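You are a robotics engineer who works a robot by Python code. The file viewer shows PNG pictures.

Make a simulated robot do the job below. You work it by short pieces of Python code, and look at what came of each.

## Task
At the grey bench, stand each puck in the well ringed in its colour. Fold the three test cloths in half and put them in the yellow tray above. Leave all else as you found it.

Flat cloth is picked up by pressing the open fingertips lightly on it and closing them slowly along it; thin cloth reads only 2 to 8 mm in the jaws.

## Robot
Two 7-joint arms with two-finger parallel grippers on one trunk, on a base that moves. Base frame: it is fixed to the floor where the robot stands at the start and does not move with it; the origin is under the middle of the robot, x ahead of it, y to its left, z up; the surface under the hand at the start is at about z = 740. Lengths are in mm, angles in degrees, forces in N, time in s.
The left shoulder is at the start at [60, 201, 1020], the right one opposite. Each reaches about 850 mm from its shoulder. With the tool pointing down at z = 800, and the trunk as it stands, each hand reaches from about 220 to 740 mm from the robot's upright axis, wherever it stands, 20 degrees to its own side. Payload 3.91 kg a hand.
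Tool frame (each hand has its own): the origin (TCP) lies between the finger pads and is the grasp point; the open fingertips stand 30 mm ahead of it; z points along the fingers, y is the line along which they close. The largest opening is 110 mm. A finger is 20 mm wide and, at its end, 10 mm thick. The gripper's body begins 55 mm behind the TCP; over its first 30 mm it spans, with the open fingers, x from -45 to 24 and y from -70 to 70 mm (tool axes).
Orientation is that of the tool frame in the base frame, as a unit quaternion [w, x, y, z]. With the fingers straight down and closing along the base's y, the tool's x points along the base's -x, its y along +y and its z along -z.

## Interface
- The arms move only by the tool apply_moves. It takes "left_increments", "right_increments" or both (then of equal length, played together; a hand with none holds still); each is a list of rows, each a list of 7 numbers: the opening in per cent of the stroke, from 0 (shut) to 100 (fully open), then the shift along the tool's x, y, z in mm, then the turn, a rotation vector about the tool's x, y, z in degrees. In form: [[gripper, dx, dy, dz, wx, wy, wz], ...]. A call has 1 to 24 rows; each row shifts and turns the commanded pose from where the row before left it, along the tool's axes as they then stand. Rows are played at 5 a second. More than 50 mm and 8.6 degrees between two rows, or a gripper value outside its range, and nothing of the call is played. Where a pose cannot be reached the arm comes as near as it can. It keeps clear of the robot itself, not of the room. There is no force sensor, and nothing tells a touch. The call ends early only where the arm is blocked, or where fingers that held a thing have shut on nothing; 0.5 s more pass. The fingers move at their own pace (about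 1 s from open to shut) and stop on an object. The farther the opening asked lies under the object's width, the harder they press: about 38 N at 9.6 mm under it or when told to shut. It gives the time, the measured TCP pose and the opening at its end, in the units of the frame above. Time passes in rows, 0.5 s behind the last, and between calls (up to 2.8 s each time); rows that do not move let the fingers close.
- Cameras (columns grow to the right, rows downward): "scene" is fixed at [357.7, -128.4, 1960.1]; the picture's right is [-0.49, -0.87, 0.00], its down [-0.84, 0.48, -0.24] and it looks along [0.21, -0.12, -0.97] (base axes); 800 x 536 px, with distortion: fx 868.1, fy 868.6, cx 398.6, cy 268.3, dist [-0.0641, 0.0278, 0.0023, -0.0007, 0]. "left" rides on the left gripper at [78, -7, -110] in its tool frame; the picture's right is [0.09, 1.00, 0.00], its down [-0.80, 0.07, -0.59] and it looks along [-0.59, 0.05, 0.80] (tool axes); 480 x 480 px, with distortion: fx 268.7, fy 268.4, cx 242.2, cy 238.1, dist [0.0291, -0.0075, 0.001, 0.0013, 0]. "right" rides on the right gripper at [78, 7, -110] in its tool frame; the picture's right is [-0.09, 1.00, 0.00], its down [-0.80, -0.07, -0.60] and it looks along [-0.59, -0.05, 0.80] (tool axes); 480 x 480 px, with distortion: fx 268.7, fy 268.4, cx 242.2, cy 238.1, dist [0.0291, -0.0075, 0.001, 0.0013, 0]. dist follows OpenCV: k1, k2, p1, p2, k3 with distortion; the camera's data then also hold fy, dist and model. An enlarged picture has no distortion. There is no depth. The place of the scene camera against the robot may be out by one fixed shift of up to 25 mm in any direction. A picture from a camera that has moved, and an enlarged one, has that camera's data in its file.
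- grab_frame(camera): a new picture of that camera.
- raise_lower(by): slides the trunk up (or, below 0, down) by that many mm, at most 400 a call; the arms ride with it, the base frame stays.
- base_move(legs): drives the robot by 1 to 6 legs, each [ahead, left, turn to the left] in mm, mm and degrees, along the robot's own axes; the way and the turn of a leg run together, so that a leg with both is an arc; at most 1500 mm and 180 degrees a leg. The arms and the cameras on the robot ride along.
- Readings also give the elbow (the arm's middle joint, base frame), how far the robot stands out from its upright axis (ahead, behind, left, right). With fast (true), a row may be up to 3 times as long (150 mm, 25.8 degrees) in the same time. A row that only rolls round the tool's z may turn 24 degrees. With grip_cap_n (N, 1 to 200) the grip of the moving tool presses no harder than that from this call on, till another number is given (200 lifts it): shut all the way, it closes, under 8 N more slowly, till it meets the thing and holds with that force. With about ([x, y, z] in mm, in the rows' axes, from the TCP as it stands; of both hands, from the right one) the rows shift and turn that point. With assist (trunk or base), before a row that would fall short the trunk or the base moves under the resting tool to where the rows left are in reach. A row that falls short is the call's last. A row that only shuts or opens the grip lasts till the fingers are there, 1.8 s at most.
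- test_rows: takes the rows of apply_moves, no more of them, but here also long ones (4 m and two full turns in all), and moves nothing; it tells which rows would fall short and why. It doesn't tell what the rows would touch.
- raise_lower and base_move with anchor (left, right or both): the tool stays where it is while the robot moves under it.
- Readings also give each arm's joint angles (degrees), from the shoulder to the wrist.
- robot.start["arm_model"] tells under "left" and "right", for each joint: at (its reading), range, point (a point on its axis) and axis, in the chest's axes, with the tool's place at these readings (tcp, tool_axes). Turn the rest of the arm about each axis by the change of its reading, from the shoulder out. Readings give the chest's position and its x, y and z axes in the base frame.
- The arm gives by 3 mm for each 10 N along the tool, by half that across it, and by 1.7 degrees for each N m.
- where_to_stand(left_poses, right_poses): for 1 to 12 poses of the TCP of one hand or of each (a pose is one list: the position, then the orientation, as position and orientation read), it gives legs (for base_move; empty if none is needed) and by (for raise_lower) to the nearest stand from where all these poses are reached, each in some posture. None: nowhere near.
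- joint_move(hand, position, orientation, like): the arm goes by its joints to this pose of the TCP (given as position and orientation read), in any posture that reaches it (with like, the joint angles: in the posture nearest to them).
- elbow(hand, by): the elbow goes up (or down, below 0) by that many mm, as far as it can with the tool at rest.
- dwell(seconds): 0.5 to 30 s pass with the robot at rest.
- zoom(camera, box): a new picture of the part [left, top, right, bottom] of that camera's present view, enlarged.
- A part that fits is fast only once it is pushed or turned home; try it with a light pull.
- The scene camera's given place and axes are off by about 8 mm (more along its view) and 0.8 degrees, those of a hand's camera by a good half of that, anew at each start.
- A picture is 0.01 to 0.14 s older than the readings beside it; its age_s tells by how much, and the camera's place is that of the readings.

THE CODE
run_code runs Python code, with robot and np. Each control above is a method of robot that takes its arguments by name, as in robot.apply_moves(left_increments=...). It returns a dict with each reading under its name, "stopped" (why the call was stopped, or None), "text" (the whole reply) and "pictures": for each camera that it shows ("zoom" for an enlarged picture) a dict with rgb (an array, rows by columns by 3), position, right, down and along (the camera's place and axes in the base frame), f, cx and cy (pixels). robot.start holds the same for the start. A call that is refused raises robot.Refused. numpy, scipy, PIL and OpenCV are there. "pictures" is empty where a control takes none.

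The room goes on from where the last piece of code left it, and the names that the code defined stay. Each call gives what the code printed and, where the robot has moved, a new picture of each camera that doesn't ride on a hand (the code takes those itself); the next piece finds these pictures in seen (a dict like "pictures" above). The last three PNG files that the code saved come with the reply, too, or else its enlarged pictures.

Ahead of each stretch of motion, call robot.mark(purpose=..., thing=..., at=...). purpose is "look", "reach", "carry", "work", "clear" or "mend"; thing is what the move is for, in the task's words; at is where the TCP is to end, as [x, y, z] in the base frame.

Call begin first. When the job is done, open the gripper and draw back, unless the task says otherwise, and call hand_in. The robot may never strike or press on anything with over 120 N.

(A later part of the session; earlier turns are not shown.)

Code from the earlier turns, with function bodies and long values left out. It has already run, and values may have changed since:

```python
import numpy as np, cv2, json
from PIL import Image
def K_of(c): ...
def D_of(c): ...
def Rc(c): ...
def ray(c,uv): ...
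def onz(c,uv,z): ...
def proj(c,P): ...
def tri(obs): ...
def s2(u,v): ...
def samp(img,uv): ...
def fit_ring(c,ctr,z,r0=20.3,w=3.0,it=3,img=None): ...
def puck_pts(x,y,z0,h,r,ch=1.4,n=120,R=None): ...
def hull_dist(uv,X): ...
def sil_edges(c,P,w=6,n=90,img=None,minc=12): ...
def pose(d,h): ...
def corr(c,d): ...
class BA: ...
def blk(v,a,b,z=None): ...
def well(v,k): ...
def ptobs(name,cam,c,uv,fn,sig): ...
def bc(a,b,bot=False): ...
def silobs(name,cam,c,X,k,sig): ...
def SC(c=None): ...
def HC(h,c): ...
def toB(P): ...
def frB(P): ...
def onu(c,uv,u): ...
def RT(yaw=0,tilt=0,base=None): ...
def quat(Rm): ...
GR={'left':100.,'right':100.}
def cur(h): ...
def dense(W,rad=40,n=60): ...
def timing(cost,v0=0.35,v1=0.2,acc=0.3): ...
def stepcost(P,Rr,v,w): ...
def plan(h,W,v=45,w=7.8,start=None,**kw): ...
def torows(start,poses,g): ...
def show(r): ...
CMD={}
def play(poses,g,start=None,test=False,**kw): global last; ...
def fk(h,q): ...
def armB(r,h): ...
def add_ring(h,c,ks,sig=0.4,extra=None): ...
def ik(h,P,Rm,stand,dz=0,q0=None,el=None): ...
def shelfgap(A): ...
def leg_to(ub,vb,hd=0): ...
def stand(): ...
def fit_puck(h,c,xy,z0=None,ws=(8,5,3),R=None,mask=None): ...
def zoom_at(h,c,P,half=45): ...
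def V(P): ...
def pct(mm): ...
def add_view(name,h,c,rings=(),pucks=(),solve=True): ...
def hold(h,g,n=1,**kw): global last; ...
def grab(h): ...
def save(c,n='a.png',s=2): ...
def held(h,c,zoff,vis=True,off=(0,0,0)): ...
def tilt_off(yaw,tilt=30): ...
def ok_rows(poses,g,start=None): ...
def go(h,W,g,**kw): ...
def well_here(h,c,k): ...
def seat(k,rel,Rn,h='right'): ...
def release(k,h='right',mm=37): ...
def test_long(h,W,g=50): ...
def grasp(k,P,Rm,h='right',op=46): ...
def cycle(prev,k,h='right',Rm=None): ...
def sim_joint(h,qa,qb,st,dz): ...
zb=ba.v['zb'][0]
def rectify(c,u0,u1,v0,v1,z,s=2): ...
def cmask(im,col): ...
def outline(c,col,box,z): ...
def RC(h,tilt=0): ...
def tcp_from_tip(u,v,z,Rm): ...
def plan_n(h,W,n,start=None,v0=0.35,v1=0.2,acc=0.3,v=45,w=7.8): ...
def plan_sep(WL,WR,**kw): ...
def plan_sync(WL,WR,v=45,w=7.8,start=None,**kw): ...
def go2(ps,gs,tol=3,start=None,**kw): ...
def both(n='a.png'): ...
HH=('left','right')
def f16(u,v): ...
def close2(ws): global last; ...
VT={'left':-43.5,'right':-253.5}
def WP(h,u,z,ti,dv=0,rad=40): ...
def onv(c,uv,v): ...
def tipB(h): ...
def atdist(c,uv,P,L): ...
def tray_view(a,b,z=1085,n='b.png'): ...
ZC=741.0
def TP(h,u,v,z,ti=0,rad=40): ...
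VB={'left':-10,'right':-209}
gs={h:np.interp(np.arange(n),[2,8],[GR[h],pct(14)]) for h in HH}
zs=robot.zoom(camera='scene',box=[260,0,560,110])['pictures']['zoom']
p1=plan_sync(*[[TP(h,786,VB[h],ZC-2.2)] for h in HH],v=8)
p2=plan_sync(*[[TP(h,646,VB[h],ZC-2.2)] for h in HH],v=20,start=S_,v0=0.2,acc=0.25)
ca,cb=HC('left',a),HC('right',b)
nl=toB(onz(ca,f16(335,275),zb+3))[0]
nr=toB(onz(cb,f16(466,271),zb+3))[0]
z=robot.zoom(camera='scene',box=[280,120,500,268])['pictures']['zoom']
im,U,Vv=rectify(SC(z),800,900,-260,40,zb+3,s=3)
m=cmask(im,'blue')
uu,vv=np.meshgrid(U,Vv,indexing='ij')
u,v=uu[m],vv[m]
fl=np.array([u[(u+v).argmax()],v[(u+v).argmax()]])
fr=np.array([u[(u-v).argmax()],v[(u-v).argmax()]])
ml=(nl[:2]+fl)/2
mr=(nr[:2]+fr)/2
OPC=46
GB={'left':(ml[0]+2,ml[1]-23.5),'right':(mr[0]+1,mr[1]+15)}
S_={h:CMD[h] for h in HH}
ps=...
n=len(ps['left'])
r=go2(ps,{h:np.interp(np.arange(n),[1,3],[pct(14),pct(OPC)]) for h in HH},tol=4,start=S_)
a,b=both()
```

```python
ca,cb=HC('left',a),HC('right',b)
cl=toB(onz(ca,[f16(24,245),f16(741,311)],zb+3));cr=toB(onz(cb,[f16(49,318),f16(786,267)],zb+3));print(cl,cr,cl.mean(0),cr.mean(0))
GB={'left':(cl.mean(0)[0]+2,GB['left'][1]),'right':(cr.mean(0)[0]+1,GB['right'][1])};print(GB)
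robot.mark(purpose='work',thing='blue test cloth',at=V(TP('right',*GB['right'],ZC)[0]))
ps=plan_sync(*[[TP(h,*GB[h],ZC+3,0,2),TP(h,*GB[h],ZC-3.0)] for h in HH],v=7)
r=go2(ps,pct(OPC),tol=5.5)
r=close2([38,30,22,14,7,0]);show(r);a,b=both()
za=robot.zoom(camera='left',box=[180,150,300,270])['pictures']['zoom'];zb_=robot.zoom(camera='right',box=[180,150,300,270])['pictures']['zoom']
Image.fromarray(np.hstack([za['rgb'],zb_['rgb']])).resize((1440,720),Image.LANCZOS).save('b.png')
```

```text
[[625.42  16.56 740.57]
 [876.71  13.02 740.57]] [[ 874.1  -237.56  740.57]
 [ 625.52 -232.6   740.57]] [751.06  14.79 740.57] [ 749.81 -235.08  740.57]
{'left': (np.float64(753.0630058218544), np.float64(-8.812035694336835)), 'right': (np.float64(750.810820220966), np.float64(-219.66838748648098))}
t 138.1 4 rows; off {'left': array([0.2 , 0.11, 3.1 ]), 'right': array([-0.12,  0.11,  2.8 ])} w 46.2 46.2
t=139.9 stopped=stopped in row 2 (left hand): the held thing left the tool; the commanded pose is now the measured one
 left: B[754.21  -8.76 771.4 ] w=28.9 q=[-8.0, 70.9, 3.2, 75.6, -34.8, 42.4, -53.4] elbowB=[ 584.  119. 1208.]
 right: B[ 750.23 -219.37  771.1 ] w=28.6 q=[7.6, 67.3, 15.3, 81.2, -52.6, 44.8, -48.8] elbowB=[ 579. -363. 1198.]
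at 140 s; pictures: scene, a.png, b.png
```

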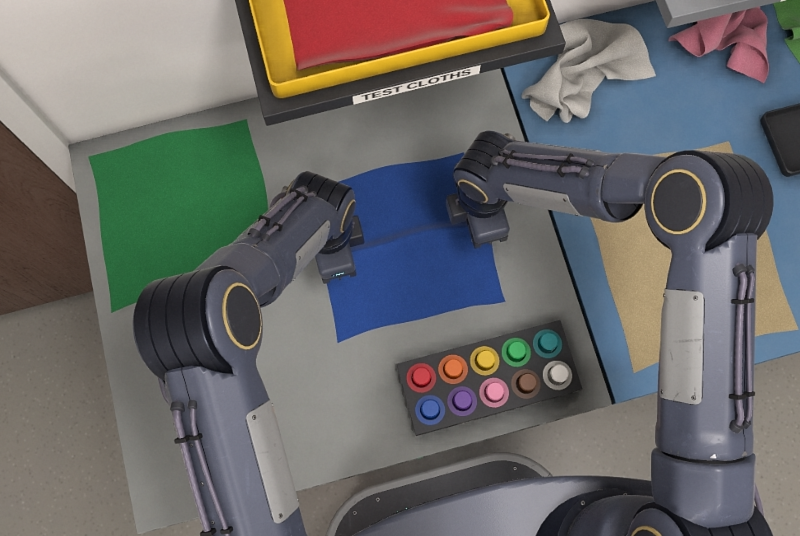

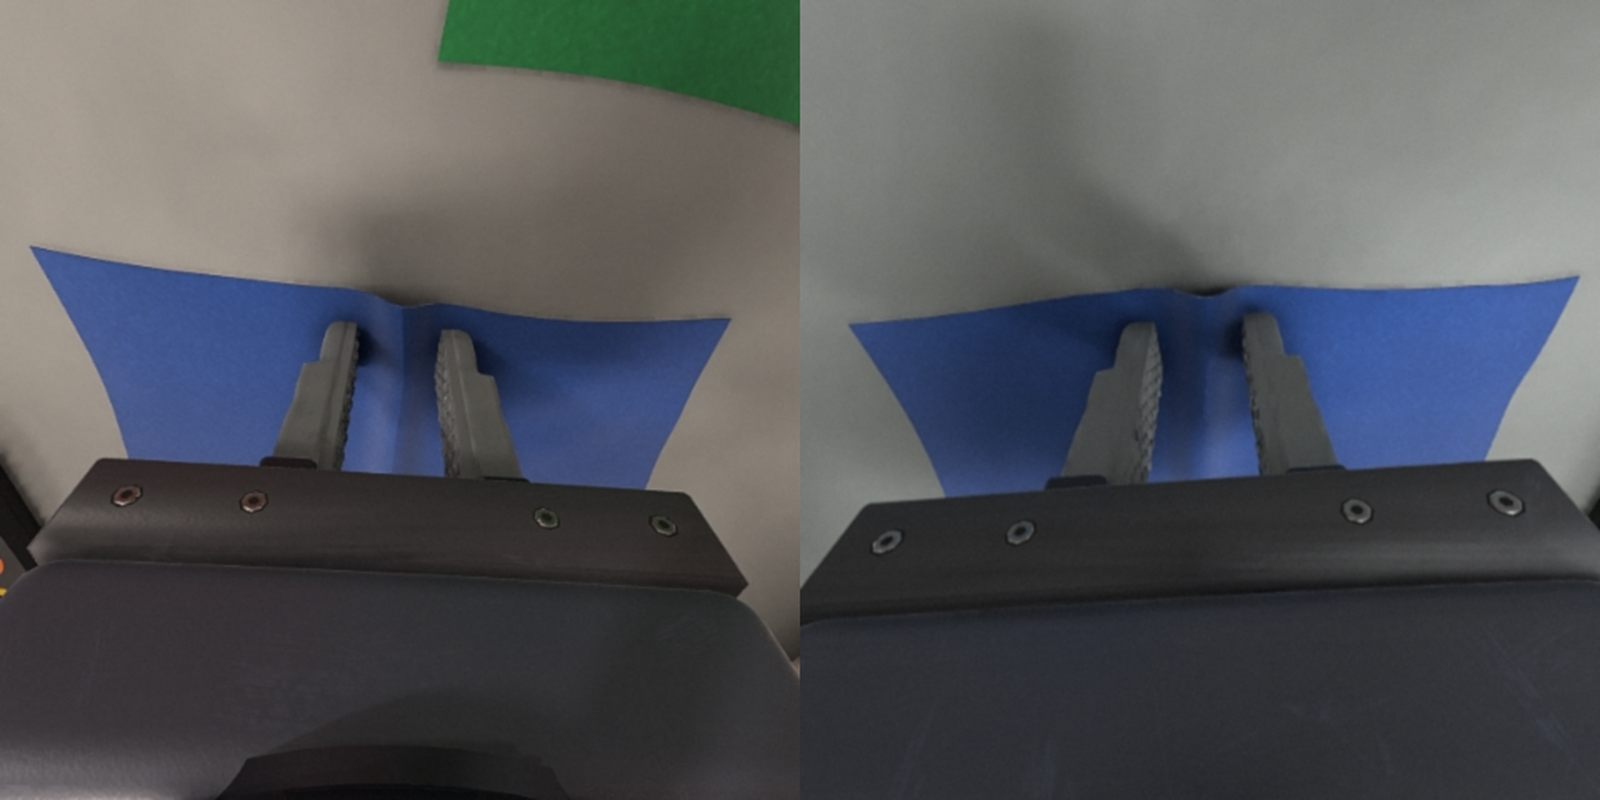

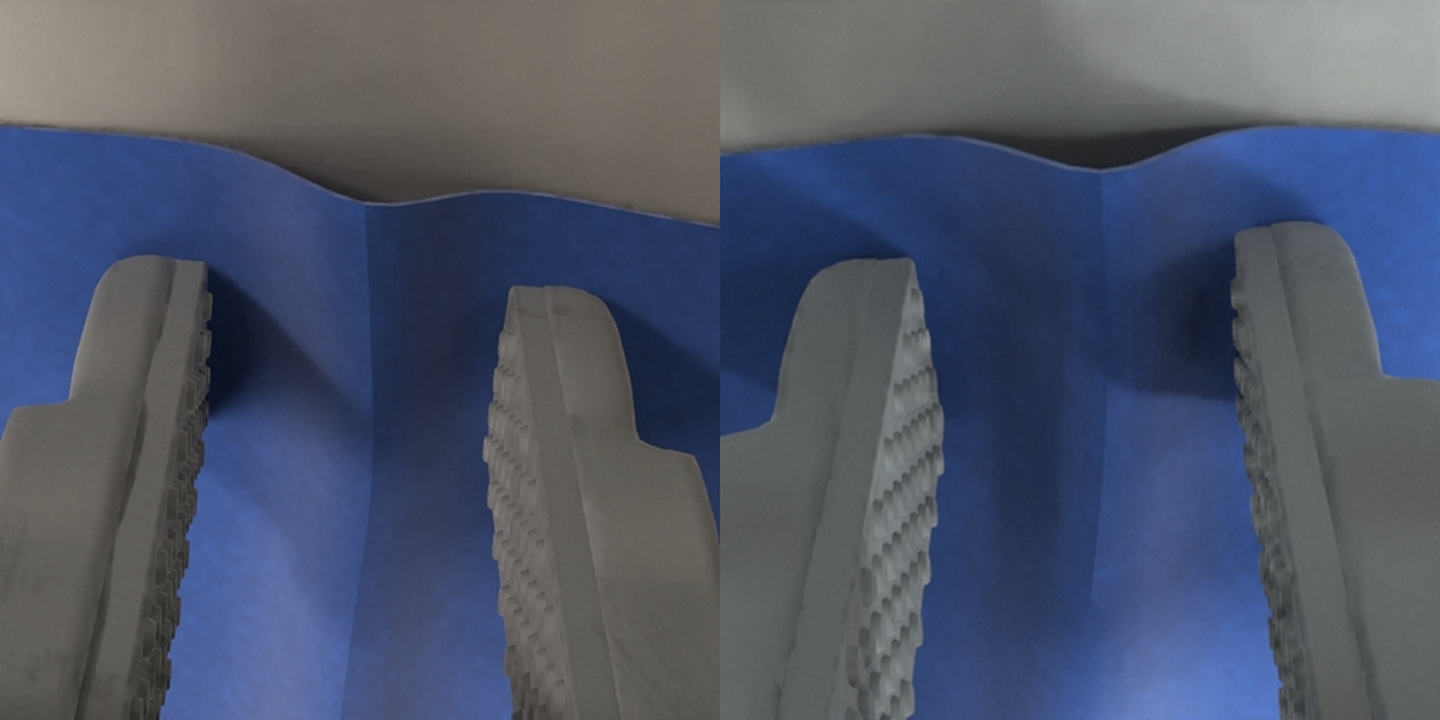

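```python
rows=[[float(pct(29)),0,0,2.6,0,0,0]]+[[float(pct(w)),0,0,0,0,0,0] for w in(22,14,7,0)]
S_={h:(cur(h)[0]+2.6*cur(h)[1][:,2],cur(h)[1]) for h in HH}
last=robot.apply_moves(left_increments=rows,right_increments=rows);GR['left']=GR['right']=0;show(last);CMD.update(S_)
a,b=both()
za=robot.zoom(camera='left',box=[180,150,300,270])['pictures']['zoom'];zb_=robot.zoom(camera='right',box=[180,150,300,270])['pictures']['zoom']
Image.fromarray(np.hstack([za['rgb'],zb_['rgb']])).resize((1440,720),Image.LANCZOS).save('b.png')
```

```text
t=142.8 stopped=None
 left: B[754.55  -8.88 771.1 ] w=2.0 q=[-8.2, 71.0, 2.9, 75.6, -35.0, 41.9, -53.0] elbowB=[ 584.  117. 1208.]
 right: B[ 750.06 -219.1   770.7 ] w=2.0 q=[7.4, 67.6, 15.2, 80.6, -52.5, 45.3, -49.0] elbowB=[ 580. -362. 1196.]
at 143 s; pictures: scene, a.png, b.png
```

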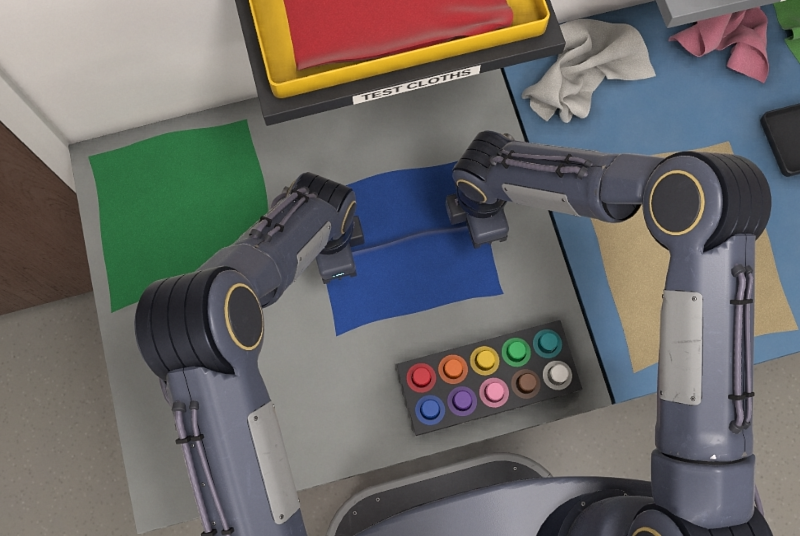

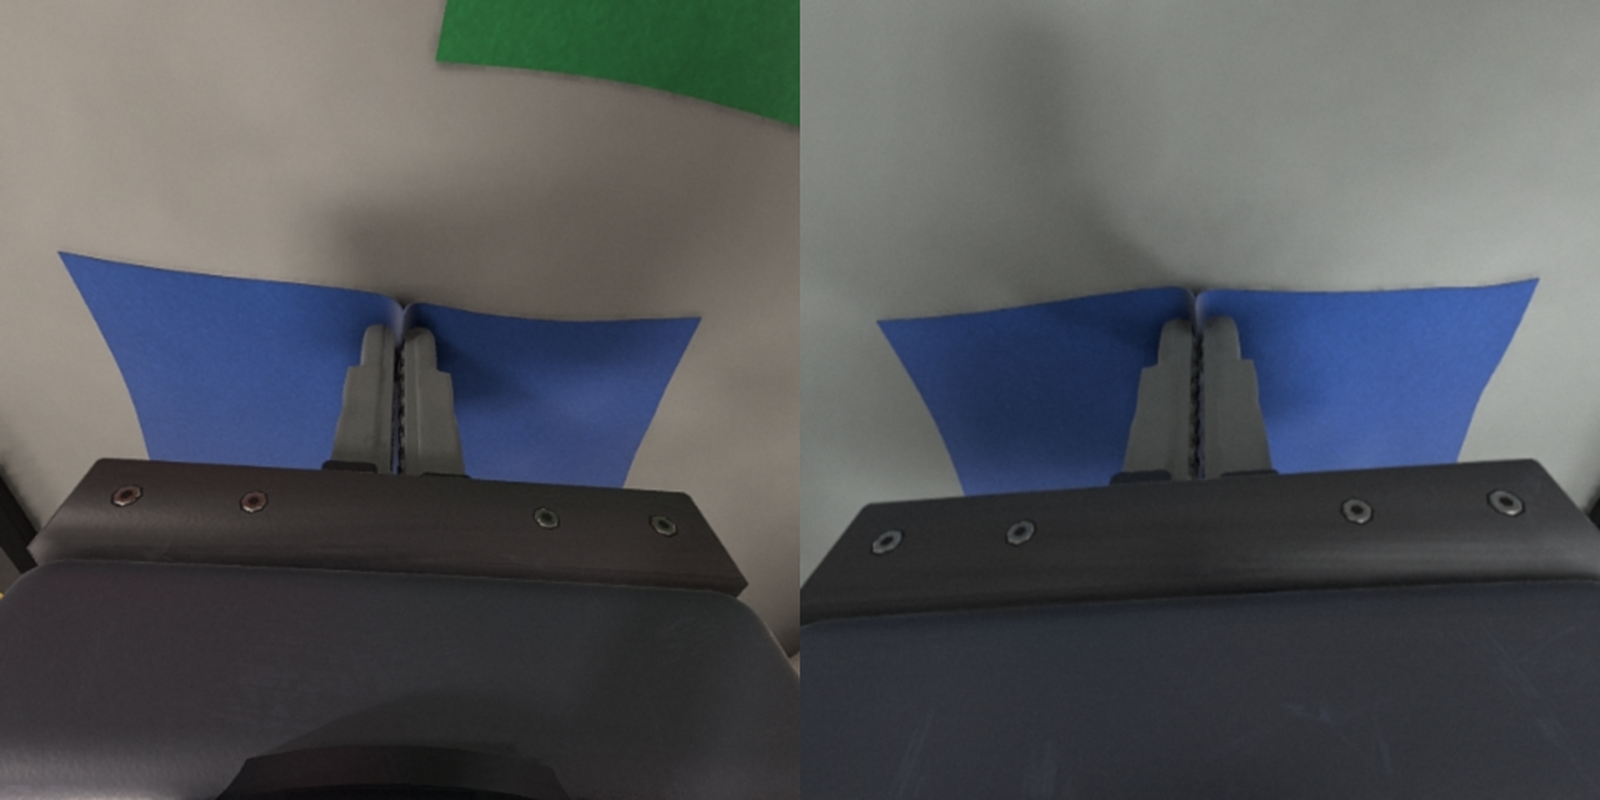

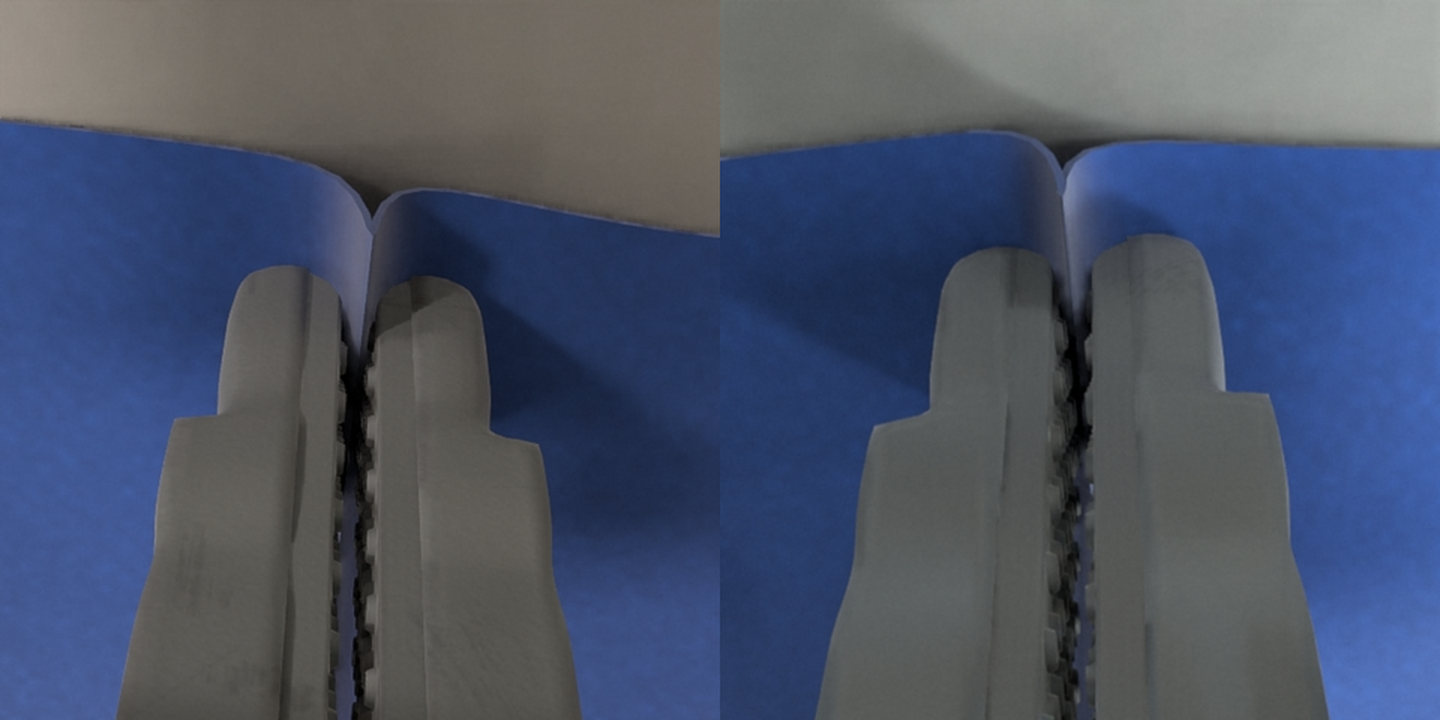

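```python
ca,cb=HC('left',a),HC('right',b)
print(toB(onz(ca,[f16(57,251),f16(701,317)],zb+3)),toB(onz(cb,[f16(76,320),f16(739,278)],zb+3)))
robot.mark(purpose='work',thing='blue test cloth',at=V(TP('right',712,-222,885)[0]))
S_={h:CMD[h] for h in HH};vB={'left':-9,'right':-219.2}
ps=plan_sync(*[[TP(h,742+(2 if h=='left' else -2),vB[h],830,0,40),TP(h,712,vB[h]-3,890)] for h in HH],v=26,start=S_,v0=0.25,acc=0.25,v1=0.5)
r=go2(ps,0,tol=5,start=S_);a,b=both('b.png')
assert min(r['left_gripper_width'],r['right_gripper_width'])>1
robot.mark(purpose='carry',thing='blue test cloth',at=V(WP('right',900,1101,24)[0]))
ps=plan_sync(*[[WP(h,700,1252,30,5,(150,110)),WP(h,990,1234,52)] for h in HH],v=38,v0=0.4,v1=0.15,acc=0.2)
print([toB(p[0]+30*p[1][:,2]).round().tolist() for p in ps['right']])
r=go2(ps,0,tol=4.5);show(r);a,b=both()
```

```text
[[643.74  17.93 740.57]
 [860.41  12.27 740.57]] [[ 857.06 -238.76  740.57]
 [ 642.94 -232.45  740.57]]
t 145.1 9 rows; off {'left': array([-0.5 , -0.37, -0.1 ]), 'right': array([0.41, 0.32, 0.1 ])} w 2.0 2.0
[[712.0, -223.0, 905.0], [711.0, -225.0, 928.0], [710.0, -227.0, 958.0], [709.0, -230.0, 995.0], [708.0, -232.0, 1033.0], [706.0, -235.0, 1071.0], [705.0, -238.0, 1109.0], [707.0, -241.0, 1147.0], [716.0, -244.0, 1184.0], [735.0, -247.0, 1218.0], [768.0, -249.0, 1240.0], [807.0, -250.0, 1245.0], [845.0, -251.0, 1243.0], [884.0, -252.0, 1240.0], [921.0, -252.0, 1238.0], [950.0, -253.0, 1236.0], [971.0, -253.0, 1235.0], [984.0, -253.0, 1234.0], [990.0, -254.0, 1234.0]]
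t 150.1 19 rows; off {'left': array([-0.1 , -0.32, -0.87]), 'right': array([-0.49,  0.34, -0.37])} w 2.0 2.0
t=150.1 stopped=None
 left: B[ 966.26  -43.82 1251.6 ] w=2.0 q=[-24.0, 56.5, 7.1, 28.3, -46.9, 57.0, -62.0] elbowB=[ 524.   78. 1304.]
 right: B[ 965.87 -253.16 1252.1 ] w=2.0 q=[-2.7, 45.8, 28.3, 42.1, -57.4, 53.1, -67.0] elbowB=[ 511. -350. 1314.]
at 150 s; pictures: scene, b.png, a.png
```

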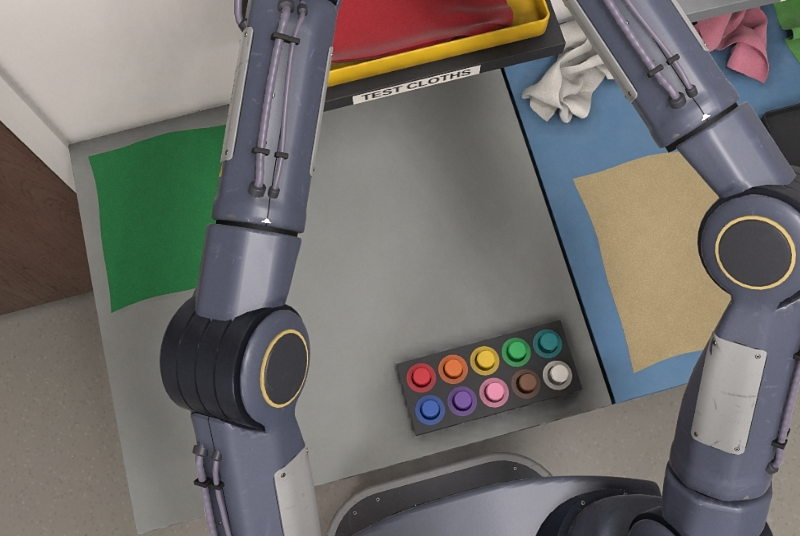

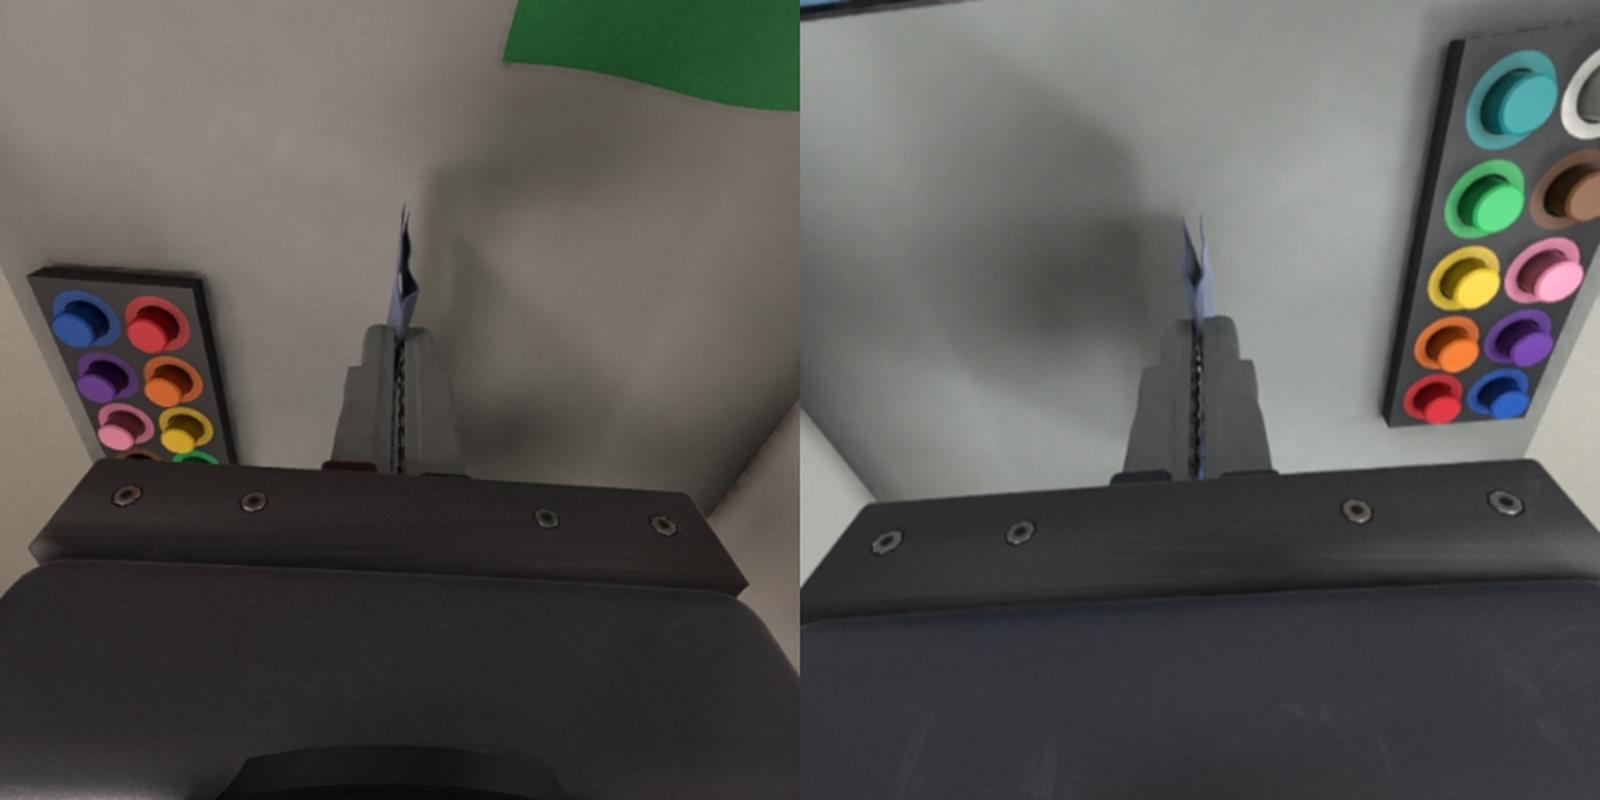

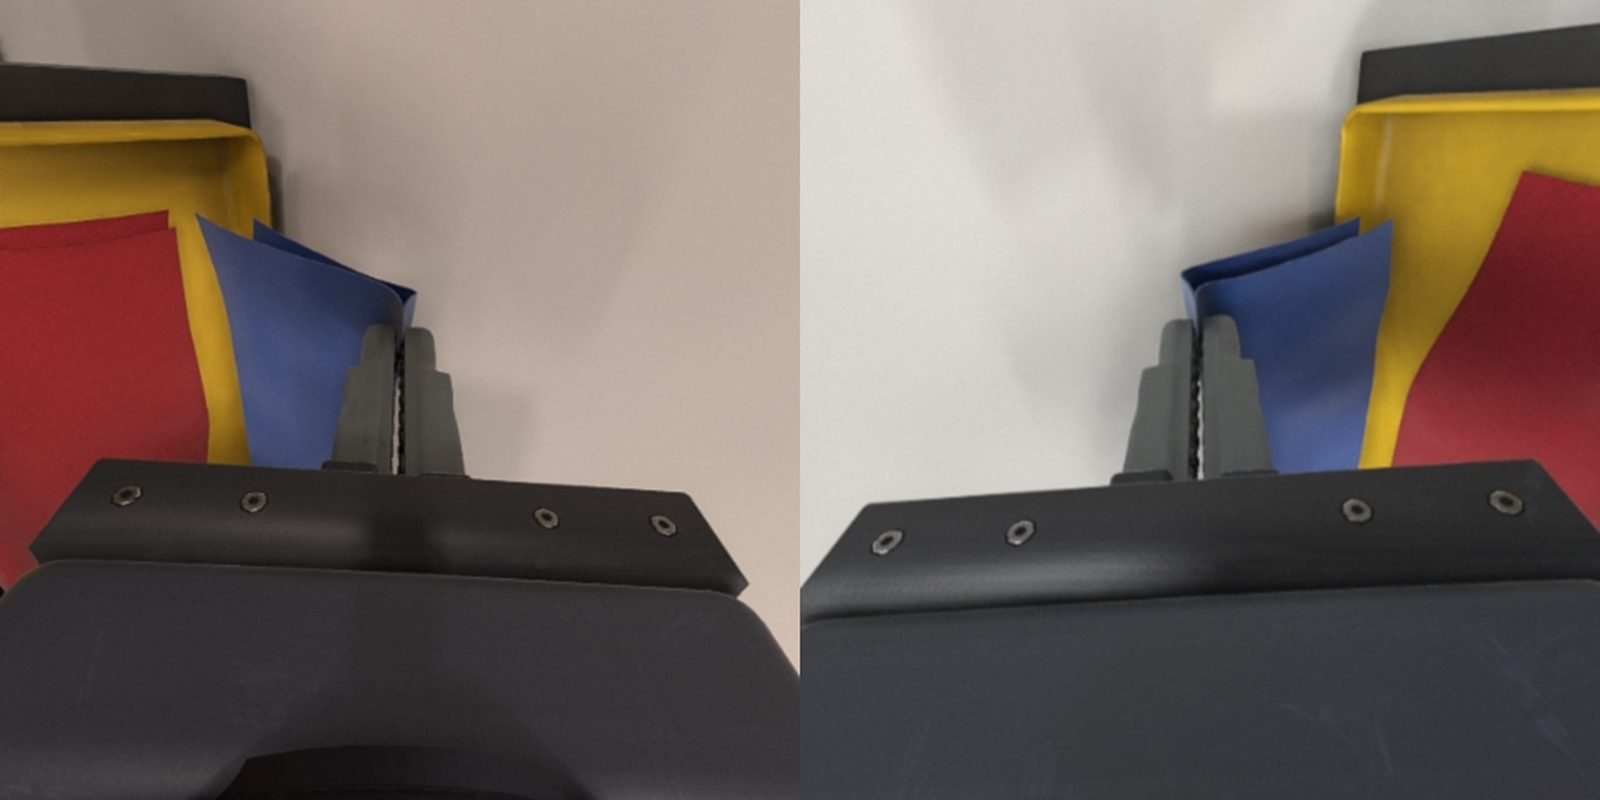

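```python
ca,cb=HC('left',a),HC('right',b);print('tips',tipB('left'),tipB('right'))
print('L near',atdist(ca,f16(196,213),tipB('left'),112),'far',atdist(ca,f16(254,219),tipB('left'),109))
print('R near',atdist(cb,f16(593,219),tipB('right'),110),'far',atdist(cb,f16(559,216),tipB('right'),109))
ps=plan_sync(*[[WP(h,1008,1193,51,0,12),WP(h,982,1178,45,0,14),WP(h,950,1152,37)] for h in HH],v=14,w=4)
r=go2(ps,0,tol=4);print(tipB('left'),tipB('right'));a,b=both()
```

```text
tips [ 989.84  -43.7  1233.06] [ 989.52 -253.12 1233.64]
L near [ 981.1  -18.3 1124.3] far [1007.9  -24.1 1127.4]
R near [ 989.9 -269.  1124.8] far [1005.6 -268.5 1126.9]
t 153.1 10 rows; off {'left': array([ 0.47, -0.32, -0.96]), 'right': array([ 0.23, -0.96,  0.44])} w 2.0 2.0
[ 950.5   -43.81 1151.06] [ 950.33 -254.61 1152.52]
at 153 s; pictures: scene, a.png
```

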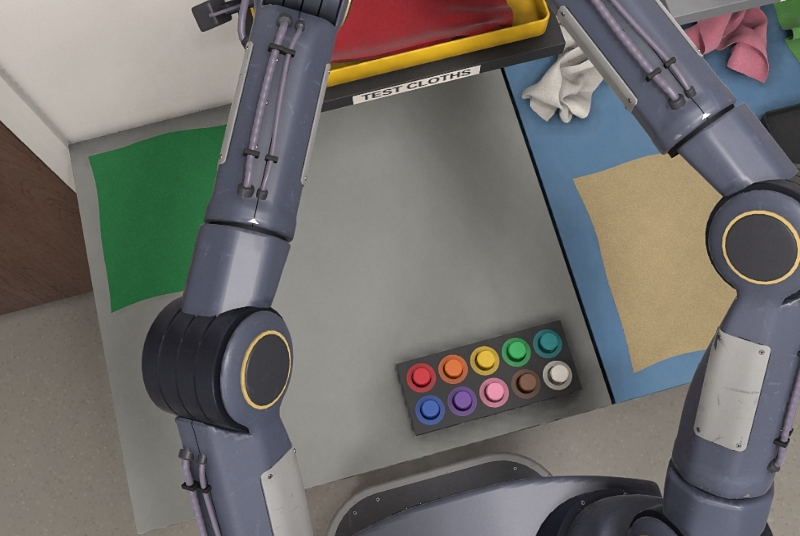

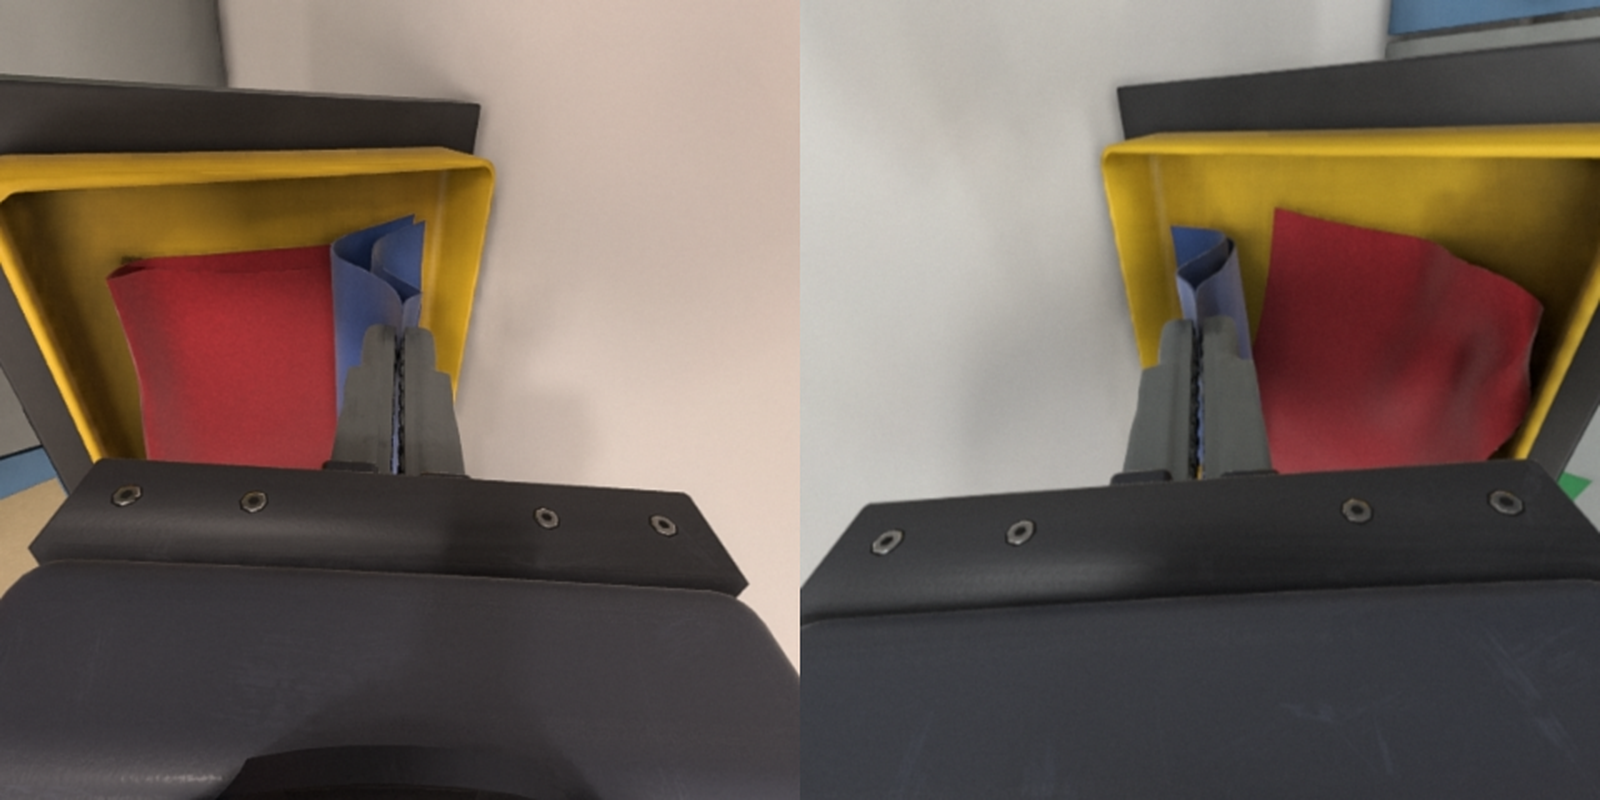

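```python
ca,cb=HC('left',a),HC('right',b)
print('L corners',toB(onz(ca,[f16(414,214),f16(425,220)],1084)),'R',toB(onz(cb,[f16(372,227)],1085)))
zs=robot.zoom(camera='scene',box=[400,0,560,107])['pictures']['zoom'];save(zs,'d.png',1)
zr=robot.zoom(camera='right',box=[270,100,480,310])['pictures']['zoom'];save(zr,'c.png',2)
d=toB(ray(cb,f16(743,305)))[0];p=toB(cb['position']);print([(p+d*(z-p[2])/d[2]).round() for z in(1085,1095,1105)])
print([toB(onz(SC(),(512,23),z))[0].round() for z in(1085,1095,1105)])
```

```text
L corners [[1006.92  -17.68 1084.  ]
 [1014.47  -21.24 1084.  ]] R [[1018.24 -269.02 1085.  ]]
[array([ 861., -259., 1085.]), array([ 861., -263., 1095.]), array([ 861., -268., 1105.])]
[array([ 873., -273., 1085.]), array([ 868., -270., 1095.]), array([ 862., -267., 1105.])]
at 153 s; pictures: d.png, c.png
```

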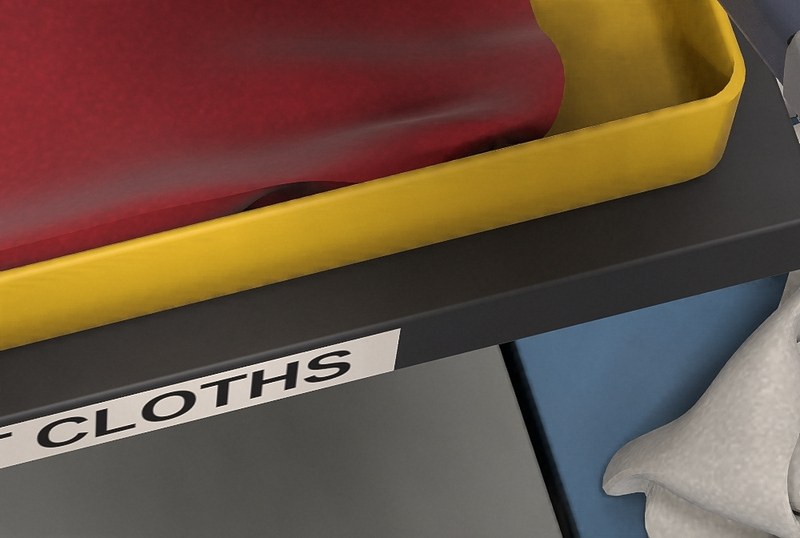

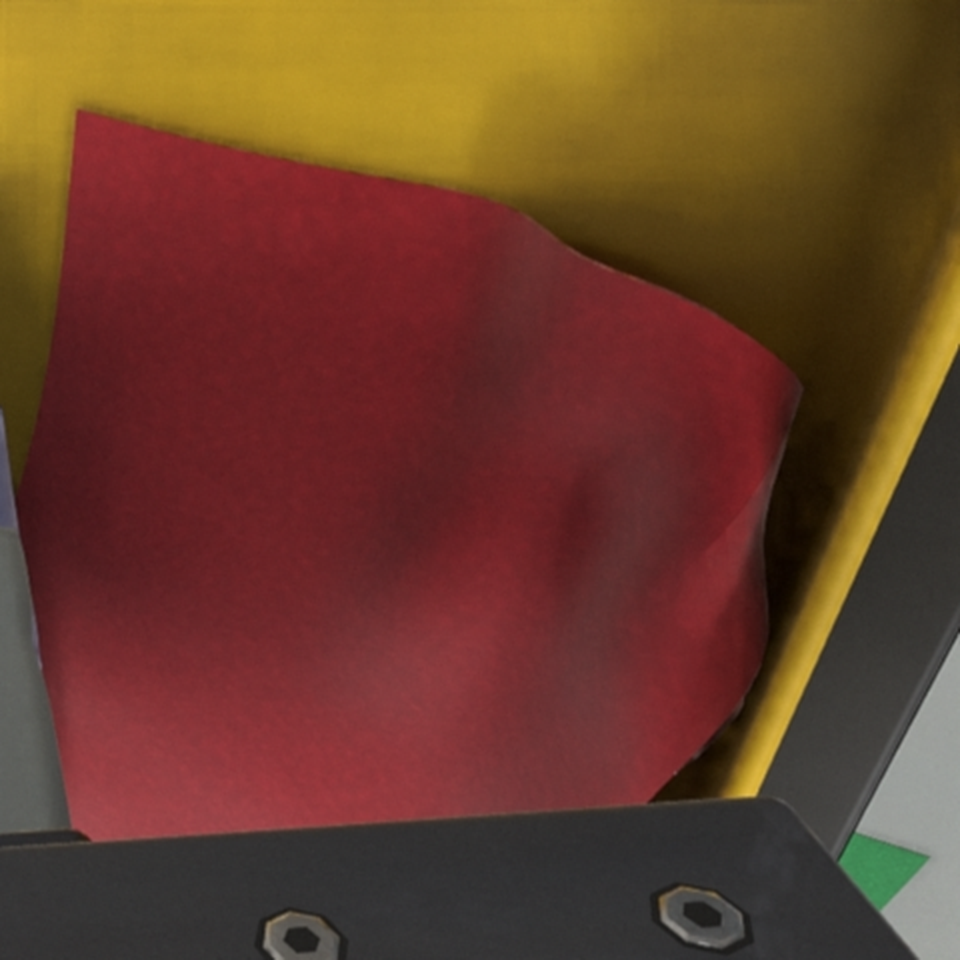

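```python
ps=plan_sync([WP('left',918,1124,31,0,20),WP('left',902,1100,28)],[WP('right',921,1125,31,0,20),WP('right',906,1102,28)],v=16,w=4)
r=go2(ps,0,tol=4);print(tipB('left'),tipB('right'));a,b=both('b.png')
robot.mark(purpose='clear',thing='blue test cloth',at=V(WP('right',862,1175,24)[0]))
close2([14]);print(last['left_gripper_width'],last['right_gripper_width'])
ps=plan_sync([WP('left',888,1130,27,0,15),WP('left',862,1175,24)],[WP('right',892,1132,27,0,15),WP('right',862,1175,24)],v=22,w=5)
n=len(ps['left']);r=go2(ps,{h:np.interp(np.arange(n),[1,n-1],[pct(14),pct(OPC)]) for h in HH},tol=4);a,b=both()
tray_view(a,b,1090,'c.png')
```

```text
t 155.1 7 rows; off {'left': array([-0.57,  0.31,  0.51]), 'right': array([0.36, 0.42, 0.01])} w 2.0 2.0
[ 901.49  -43.12 1100.54] [ 906.21 -252.91 1101.93]
13.9 13.9
t 157.7 7 rows; off {'left': array([ 0.5 ,  0.7 , -0.81]), 'right': array([-0.24,  0.34, -0.31])} w 45.9 46.2
at 158 s; pictures: scene, b.png, a.png, c.png
```

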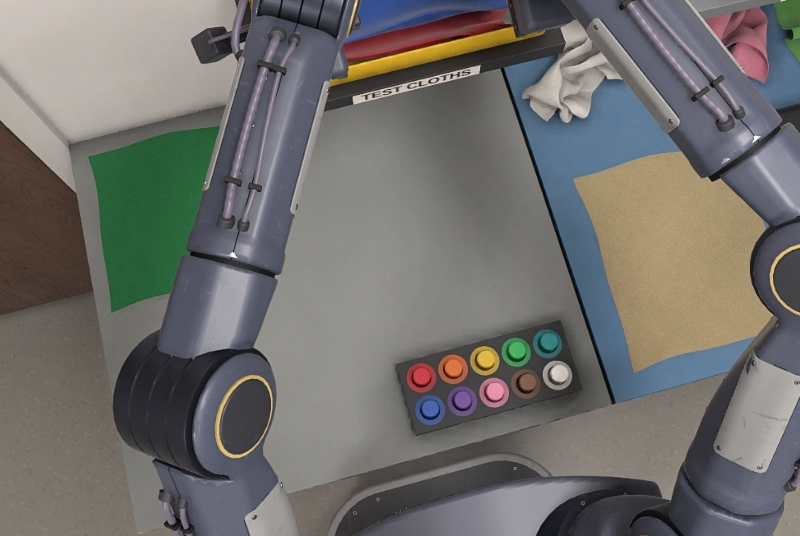

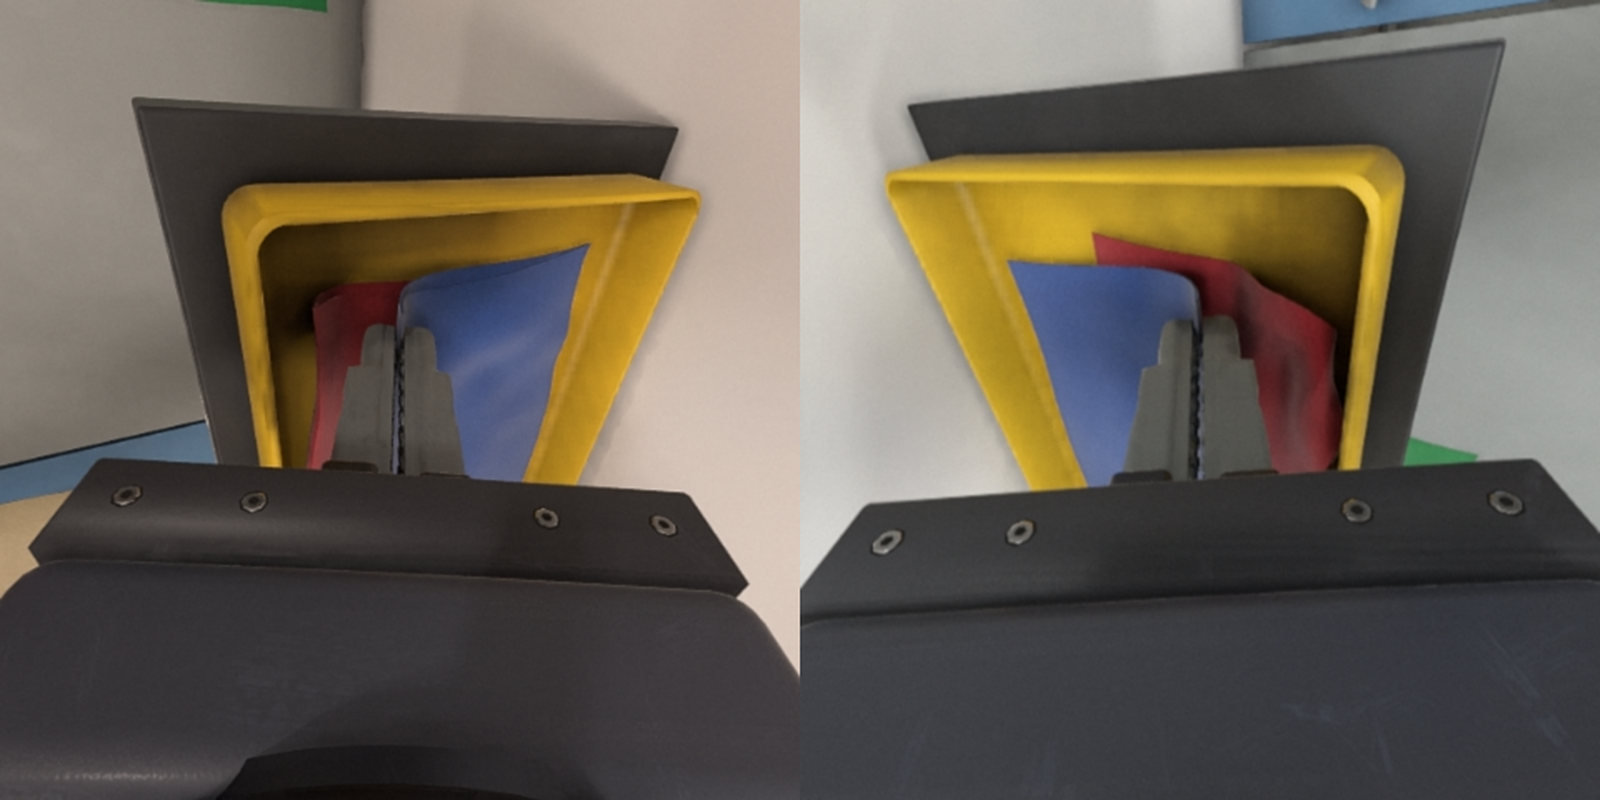

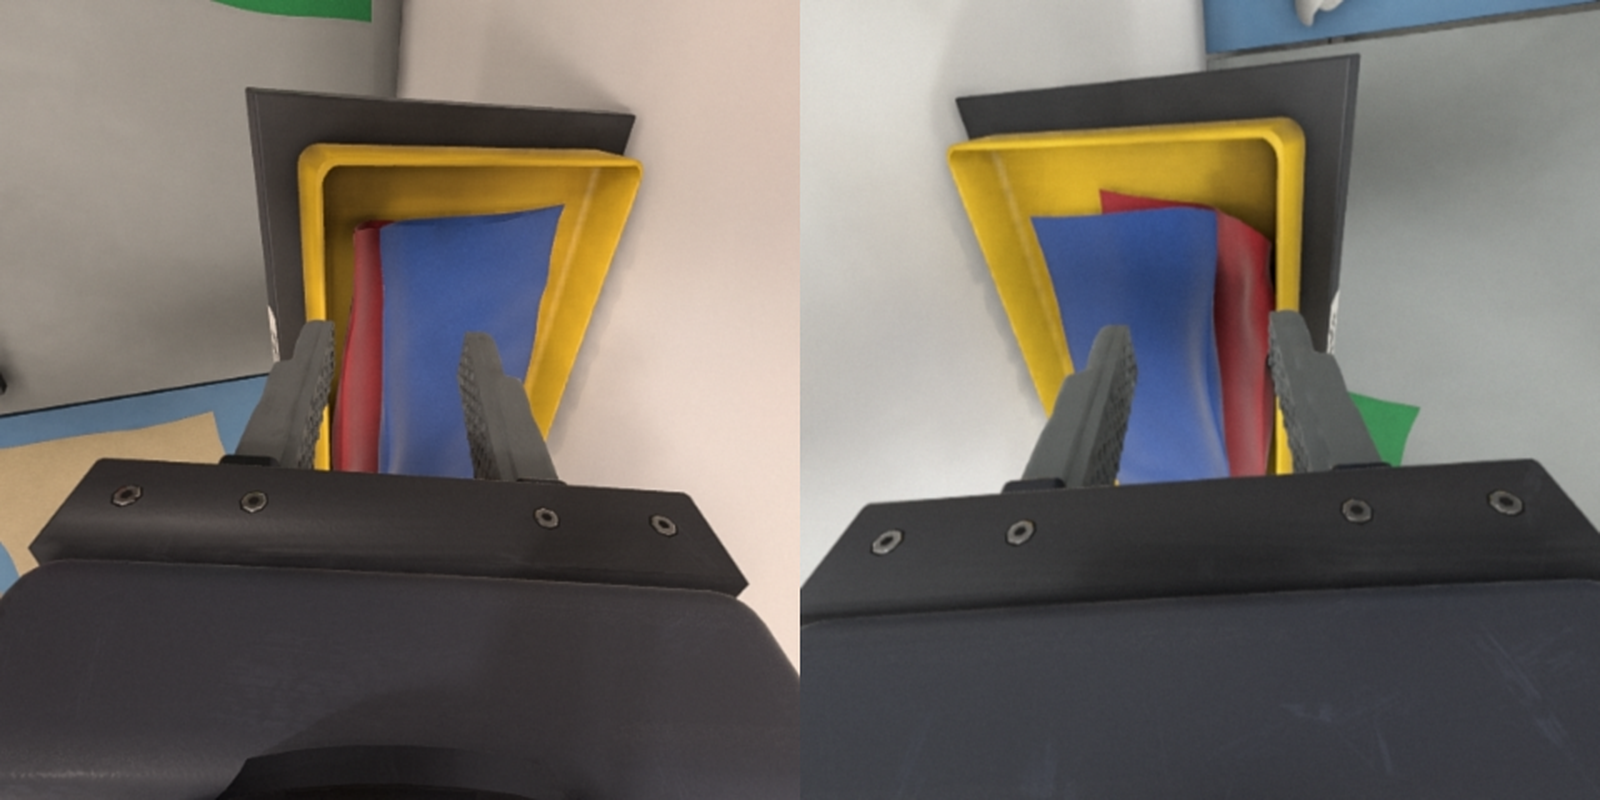

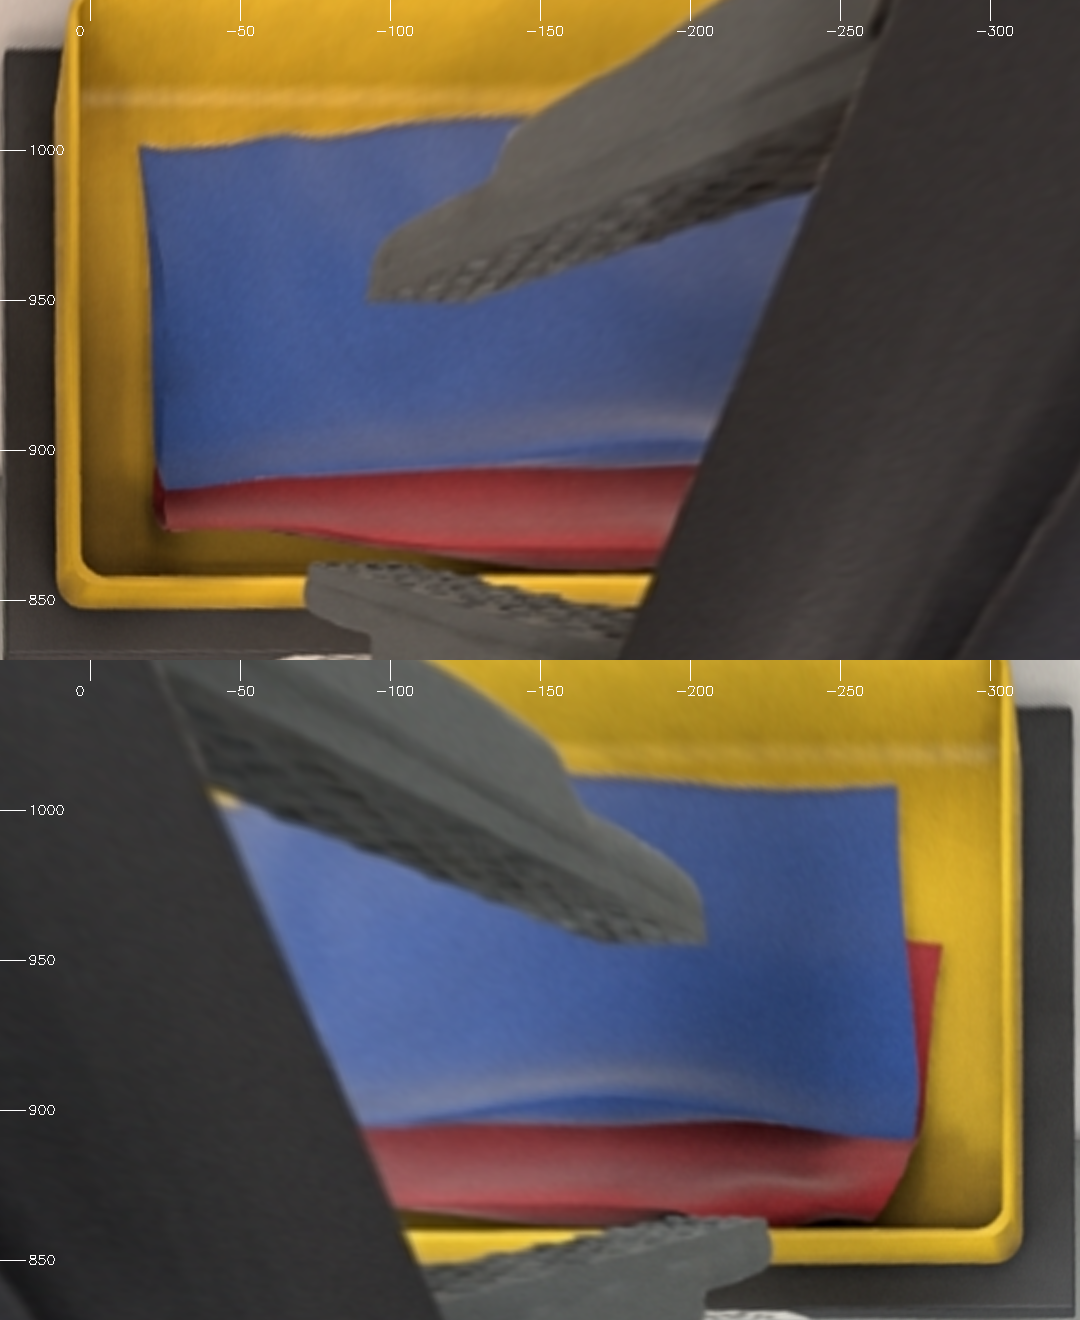

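```python
VG={'left':301,'right':101};TS=14
def TG(h,u,z,rad=40,v=None):
    Rm=RC('left') if h=='left' else RT(90,TS);dz=0 if h=='left' else 9.0*np.sin(np.radians(TS))
    return (tcp_from_tip(u,VG[h] if v is None else v,z+dz,Rm),Rm,rad)
ps=plan_sync(*[[TP(h,700,VT[h]+50,1165,12,(110,120)),TG(h,715,805,(200,50),v=VG[h]-12),TG(h,785,ZC+9)] for h in HH],v0=0.35,v1=0.15)
st=stand();dzT=last['chest position'][2]-1019.7
for h in HH:
    q=last[h+'_joint angles'];gaps=[]
    for P,Rm in ps[h]:
        q,e,A=ik(h,toB(P),Rm,st,dzT,q0=q);gaps.append(round(shelfgap(A)))
    print(h,gaps,q,e)
print([toB(p[0]+30*p[1][:,2]).round().tolist() for p in ps['right']])
n=len(ps['left']);gs={h:np.interp(np.arange(n),[2,8],[GR[h],pct(14)]) for h in HH};ok_rows(ps,gs)
robot.mark(purpose='reach',thing='green test cloth',at=V(TG('right',786,ZC)[0]))
r=go2(ps,gs,tol=4.5);show(r);print([shelfgap(armB(r,h)) for h in HH]);a,b=both()
```

```text
left [182, 186, 196, 201, 196, 184, 173, 169, 177, 192, 211, 230, 247, 264, 280, 283, 284, 285] [ 22.46  64.45   2.92  61.92 -28.48  49.77 -93.86] 6.467832159956719e-05
right [182, 187, 196, 201, 196, 182, 163, 147, 137, 134, 132, 128, 119, 108, 99, 91, 89, 89] [-17.04  95.77  32.83  36.09 -46.54  58.97 -46.67] 0.00019076142283943318
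[[847.0, -249.0, 1174.0], [819.0, -240.0, 1172.0], [779.0, -226.0, 1168.0], [742.0, -205.0, 1154.0], [717.0, -179.0, 1129.0], [705.0, -149.0, 1098.0], [704.0, -121.0, 1064.0], [706.0, -93.0, 1030.0], [707.0, -65.0, 996.0], [709.0, -38.0, 962.0], [710.0, -10.0, 928.0], [713.0, 17.0, 894.0], [718.0, 44.0, 859.0], [726.0, 69.0, 825.0], [742.0, 90.0, 790.0], [765.0, 98.0, 768.0], [780.0, 100.0, 756.0], [785.0, 101.0, 752.0]]
t 162.5 18 rows; off {'left': array([ 0.49, -1.45, -0.3 ]), 'right': array([ 1.03,  0.75, -0.79])} w 13.9 14.3
t=162.5 stopped=None
 left: B[785.49 299.55 779.7 ] w=13.9 q=[23.6, 63.7, 4.9, 62.9, -30.6, 49.7, -92.9] elbowB=[ 544.  288. 1188.]
 right: B[786.03  94.49 780.5 ] w=14.3 q=[-18.7, 94.9, 28.2, 36.2, -41.4, 57.8, -47.7] elbowB=[ 587. -169. 1099.]
[np.float64(285.23128918853683), np.float64(89.39519901471853)]
at 163 s; pictures: scene, a.png
```

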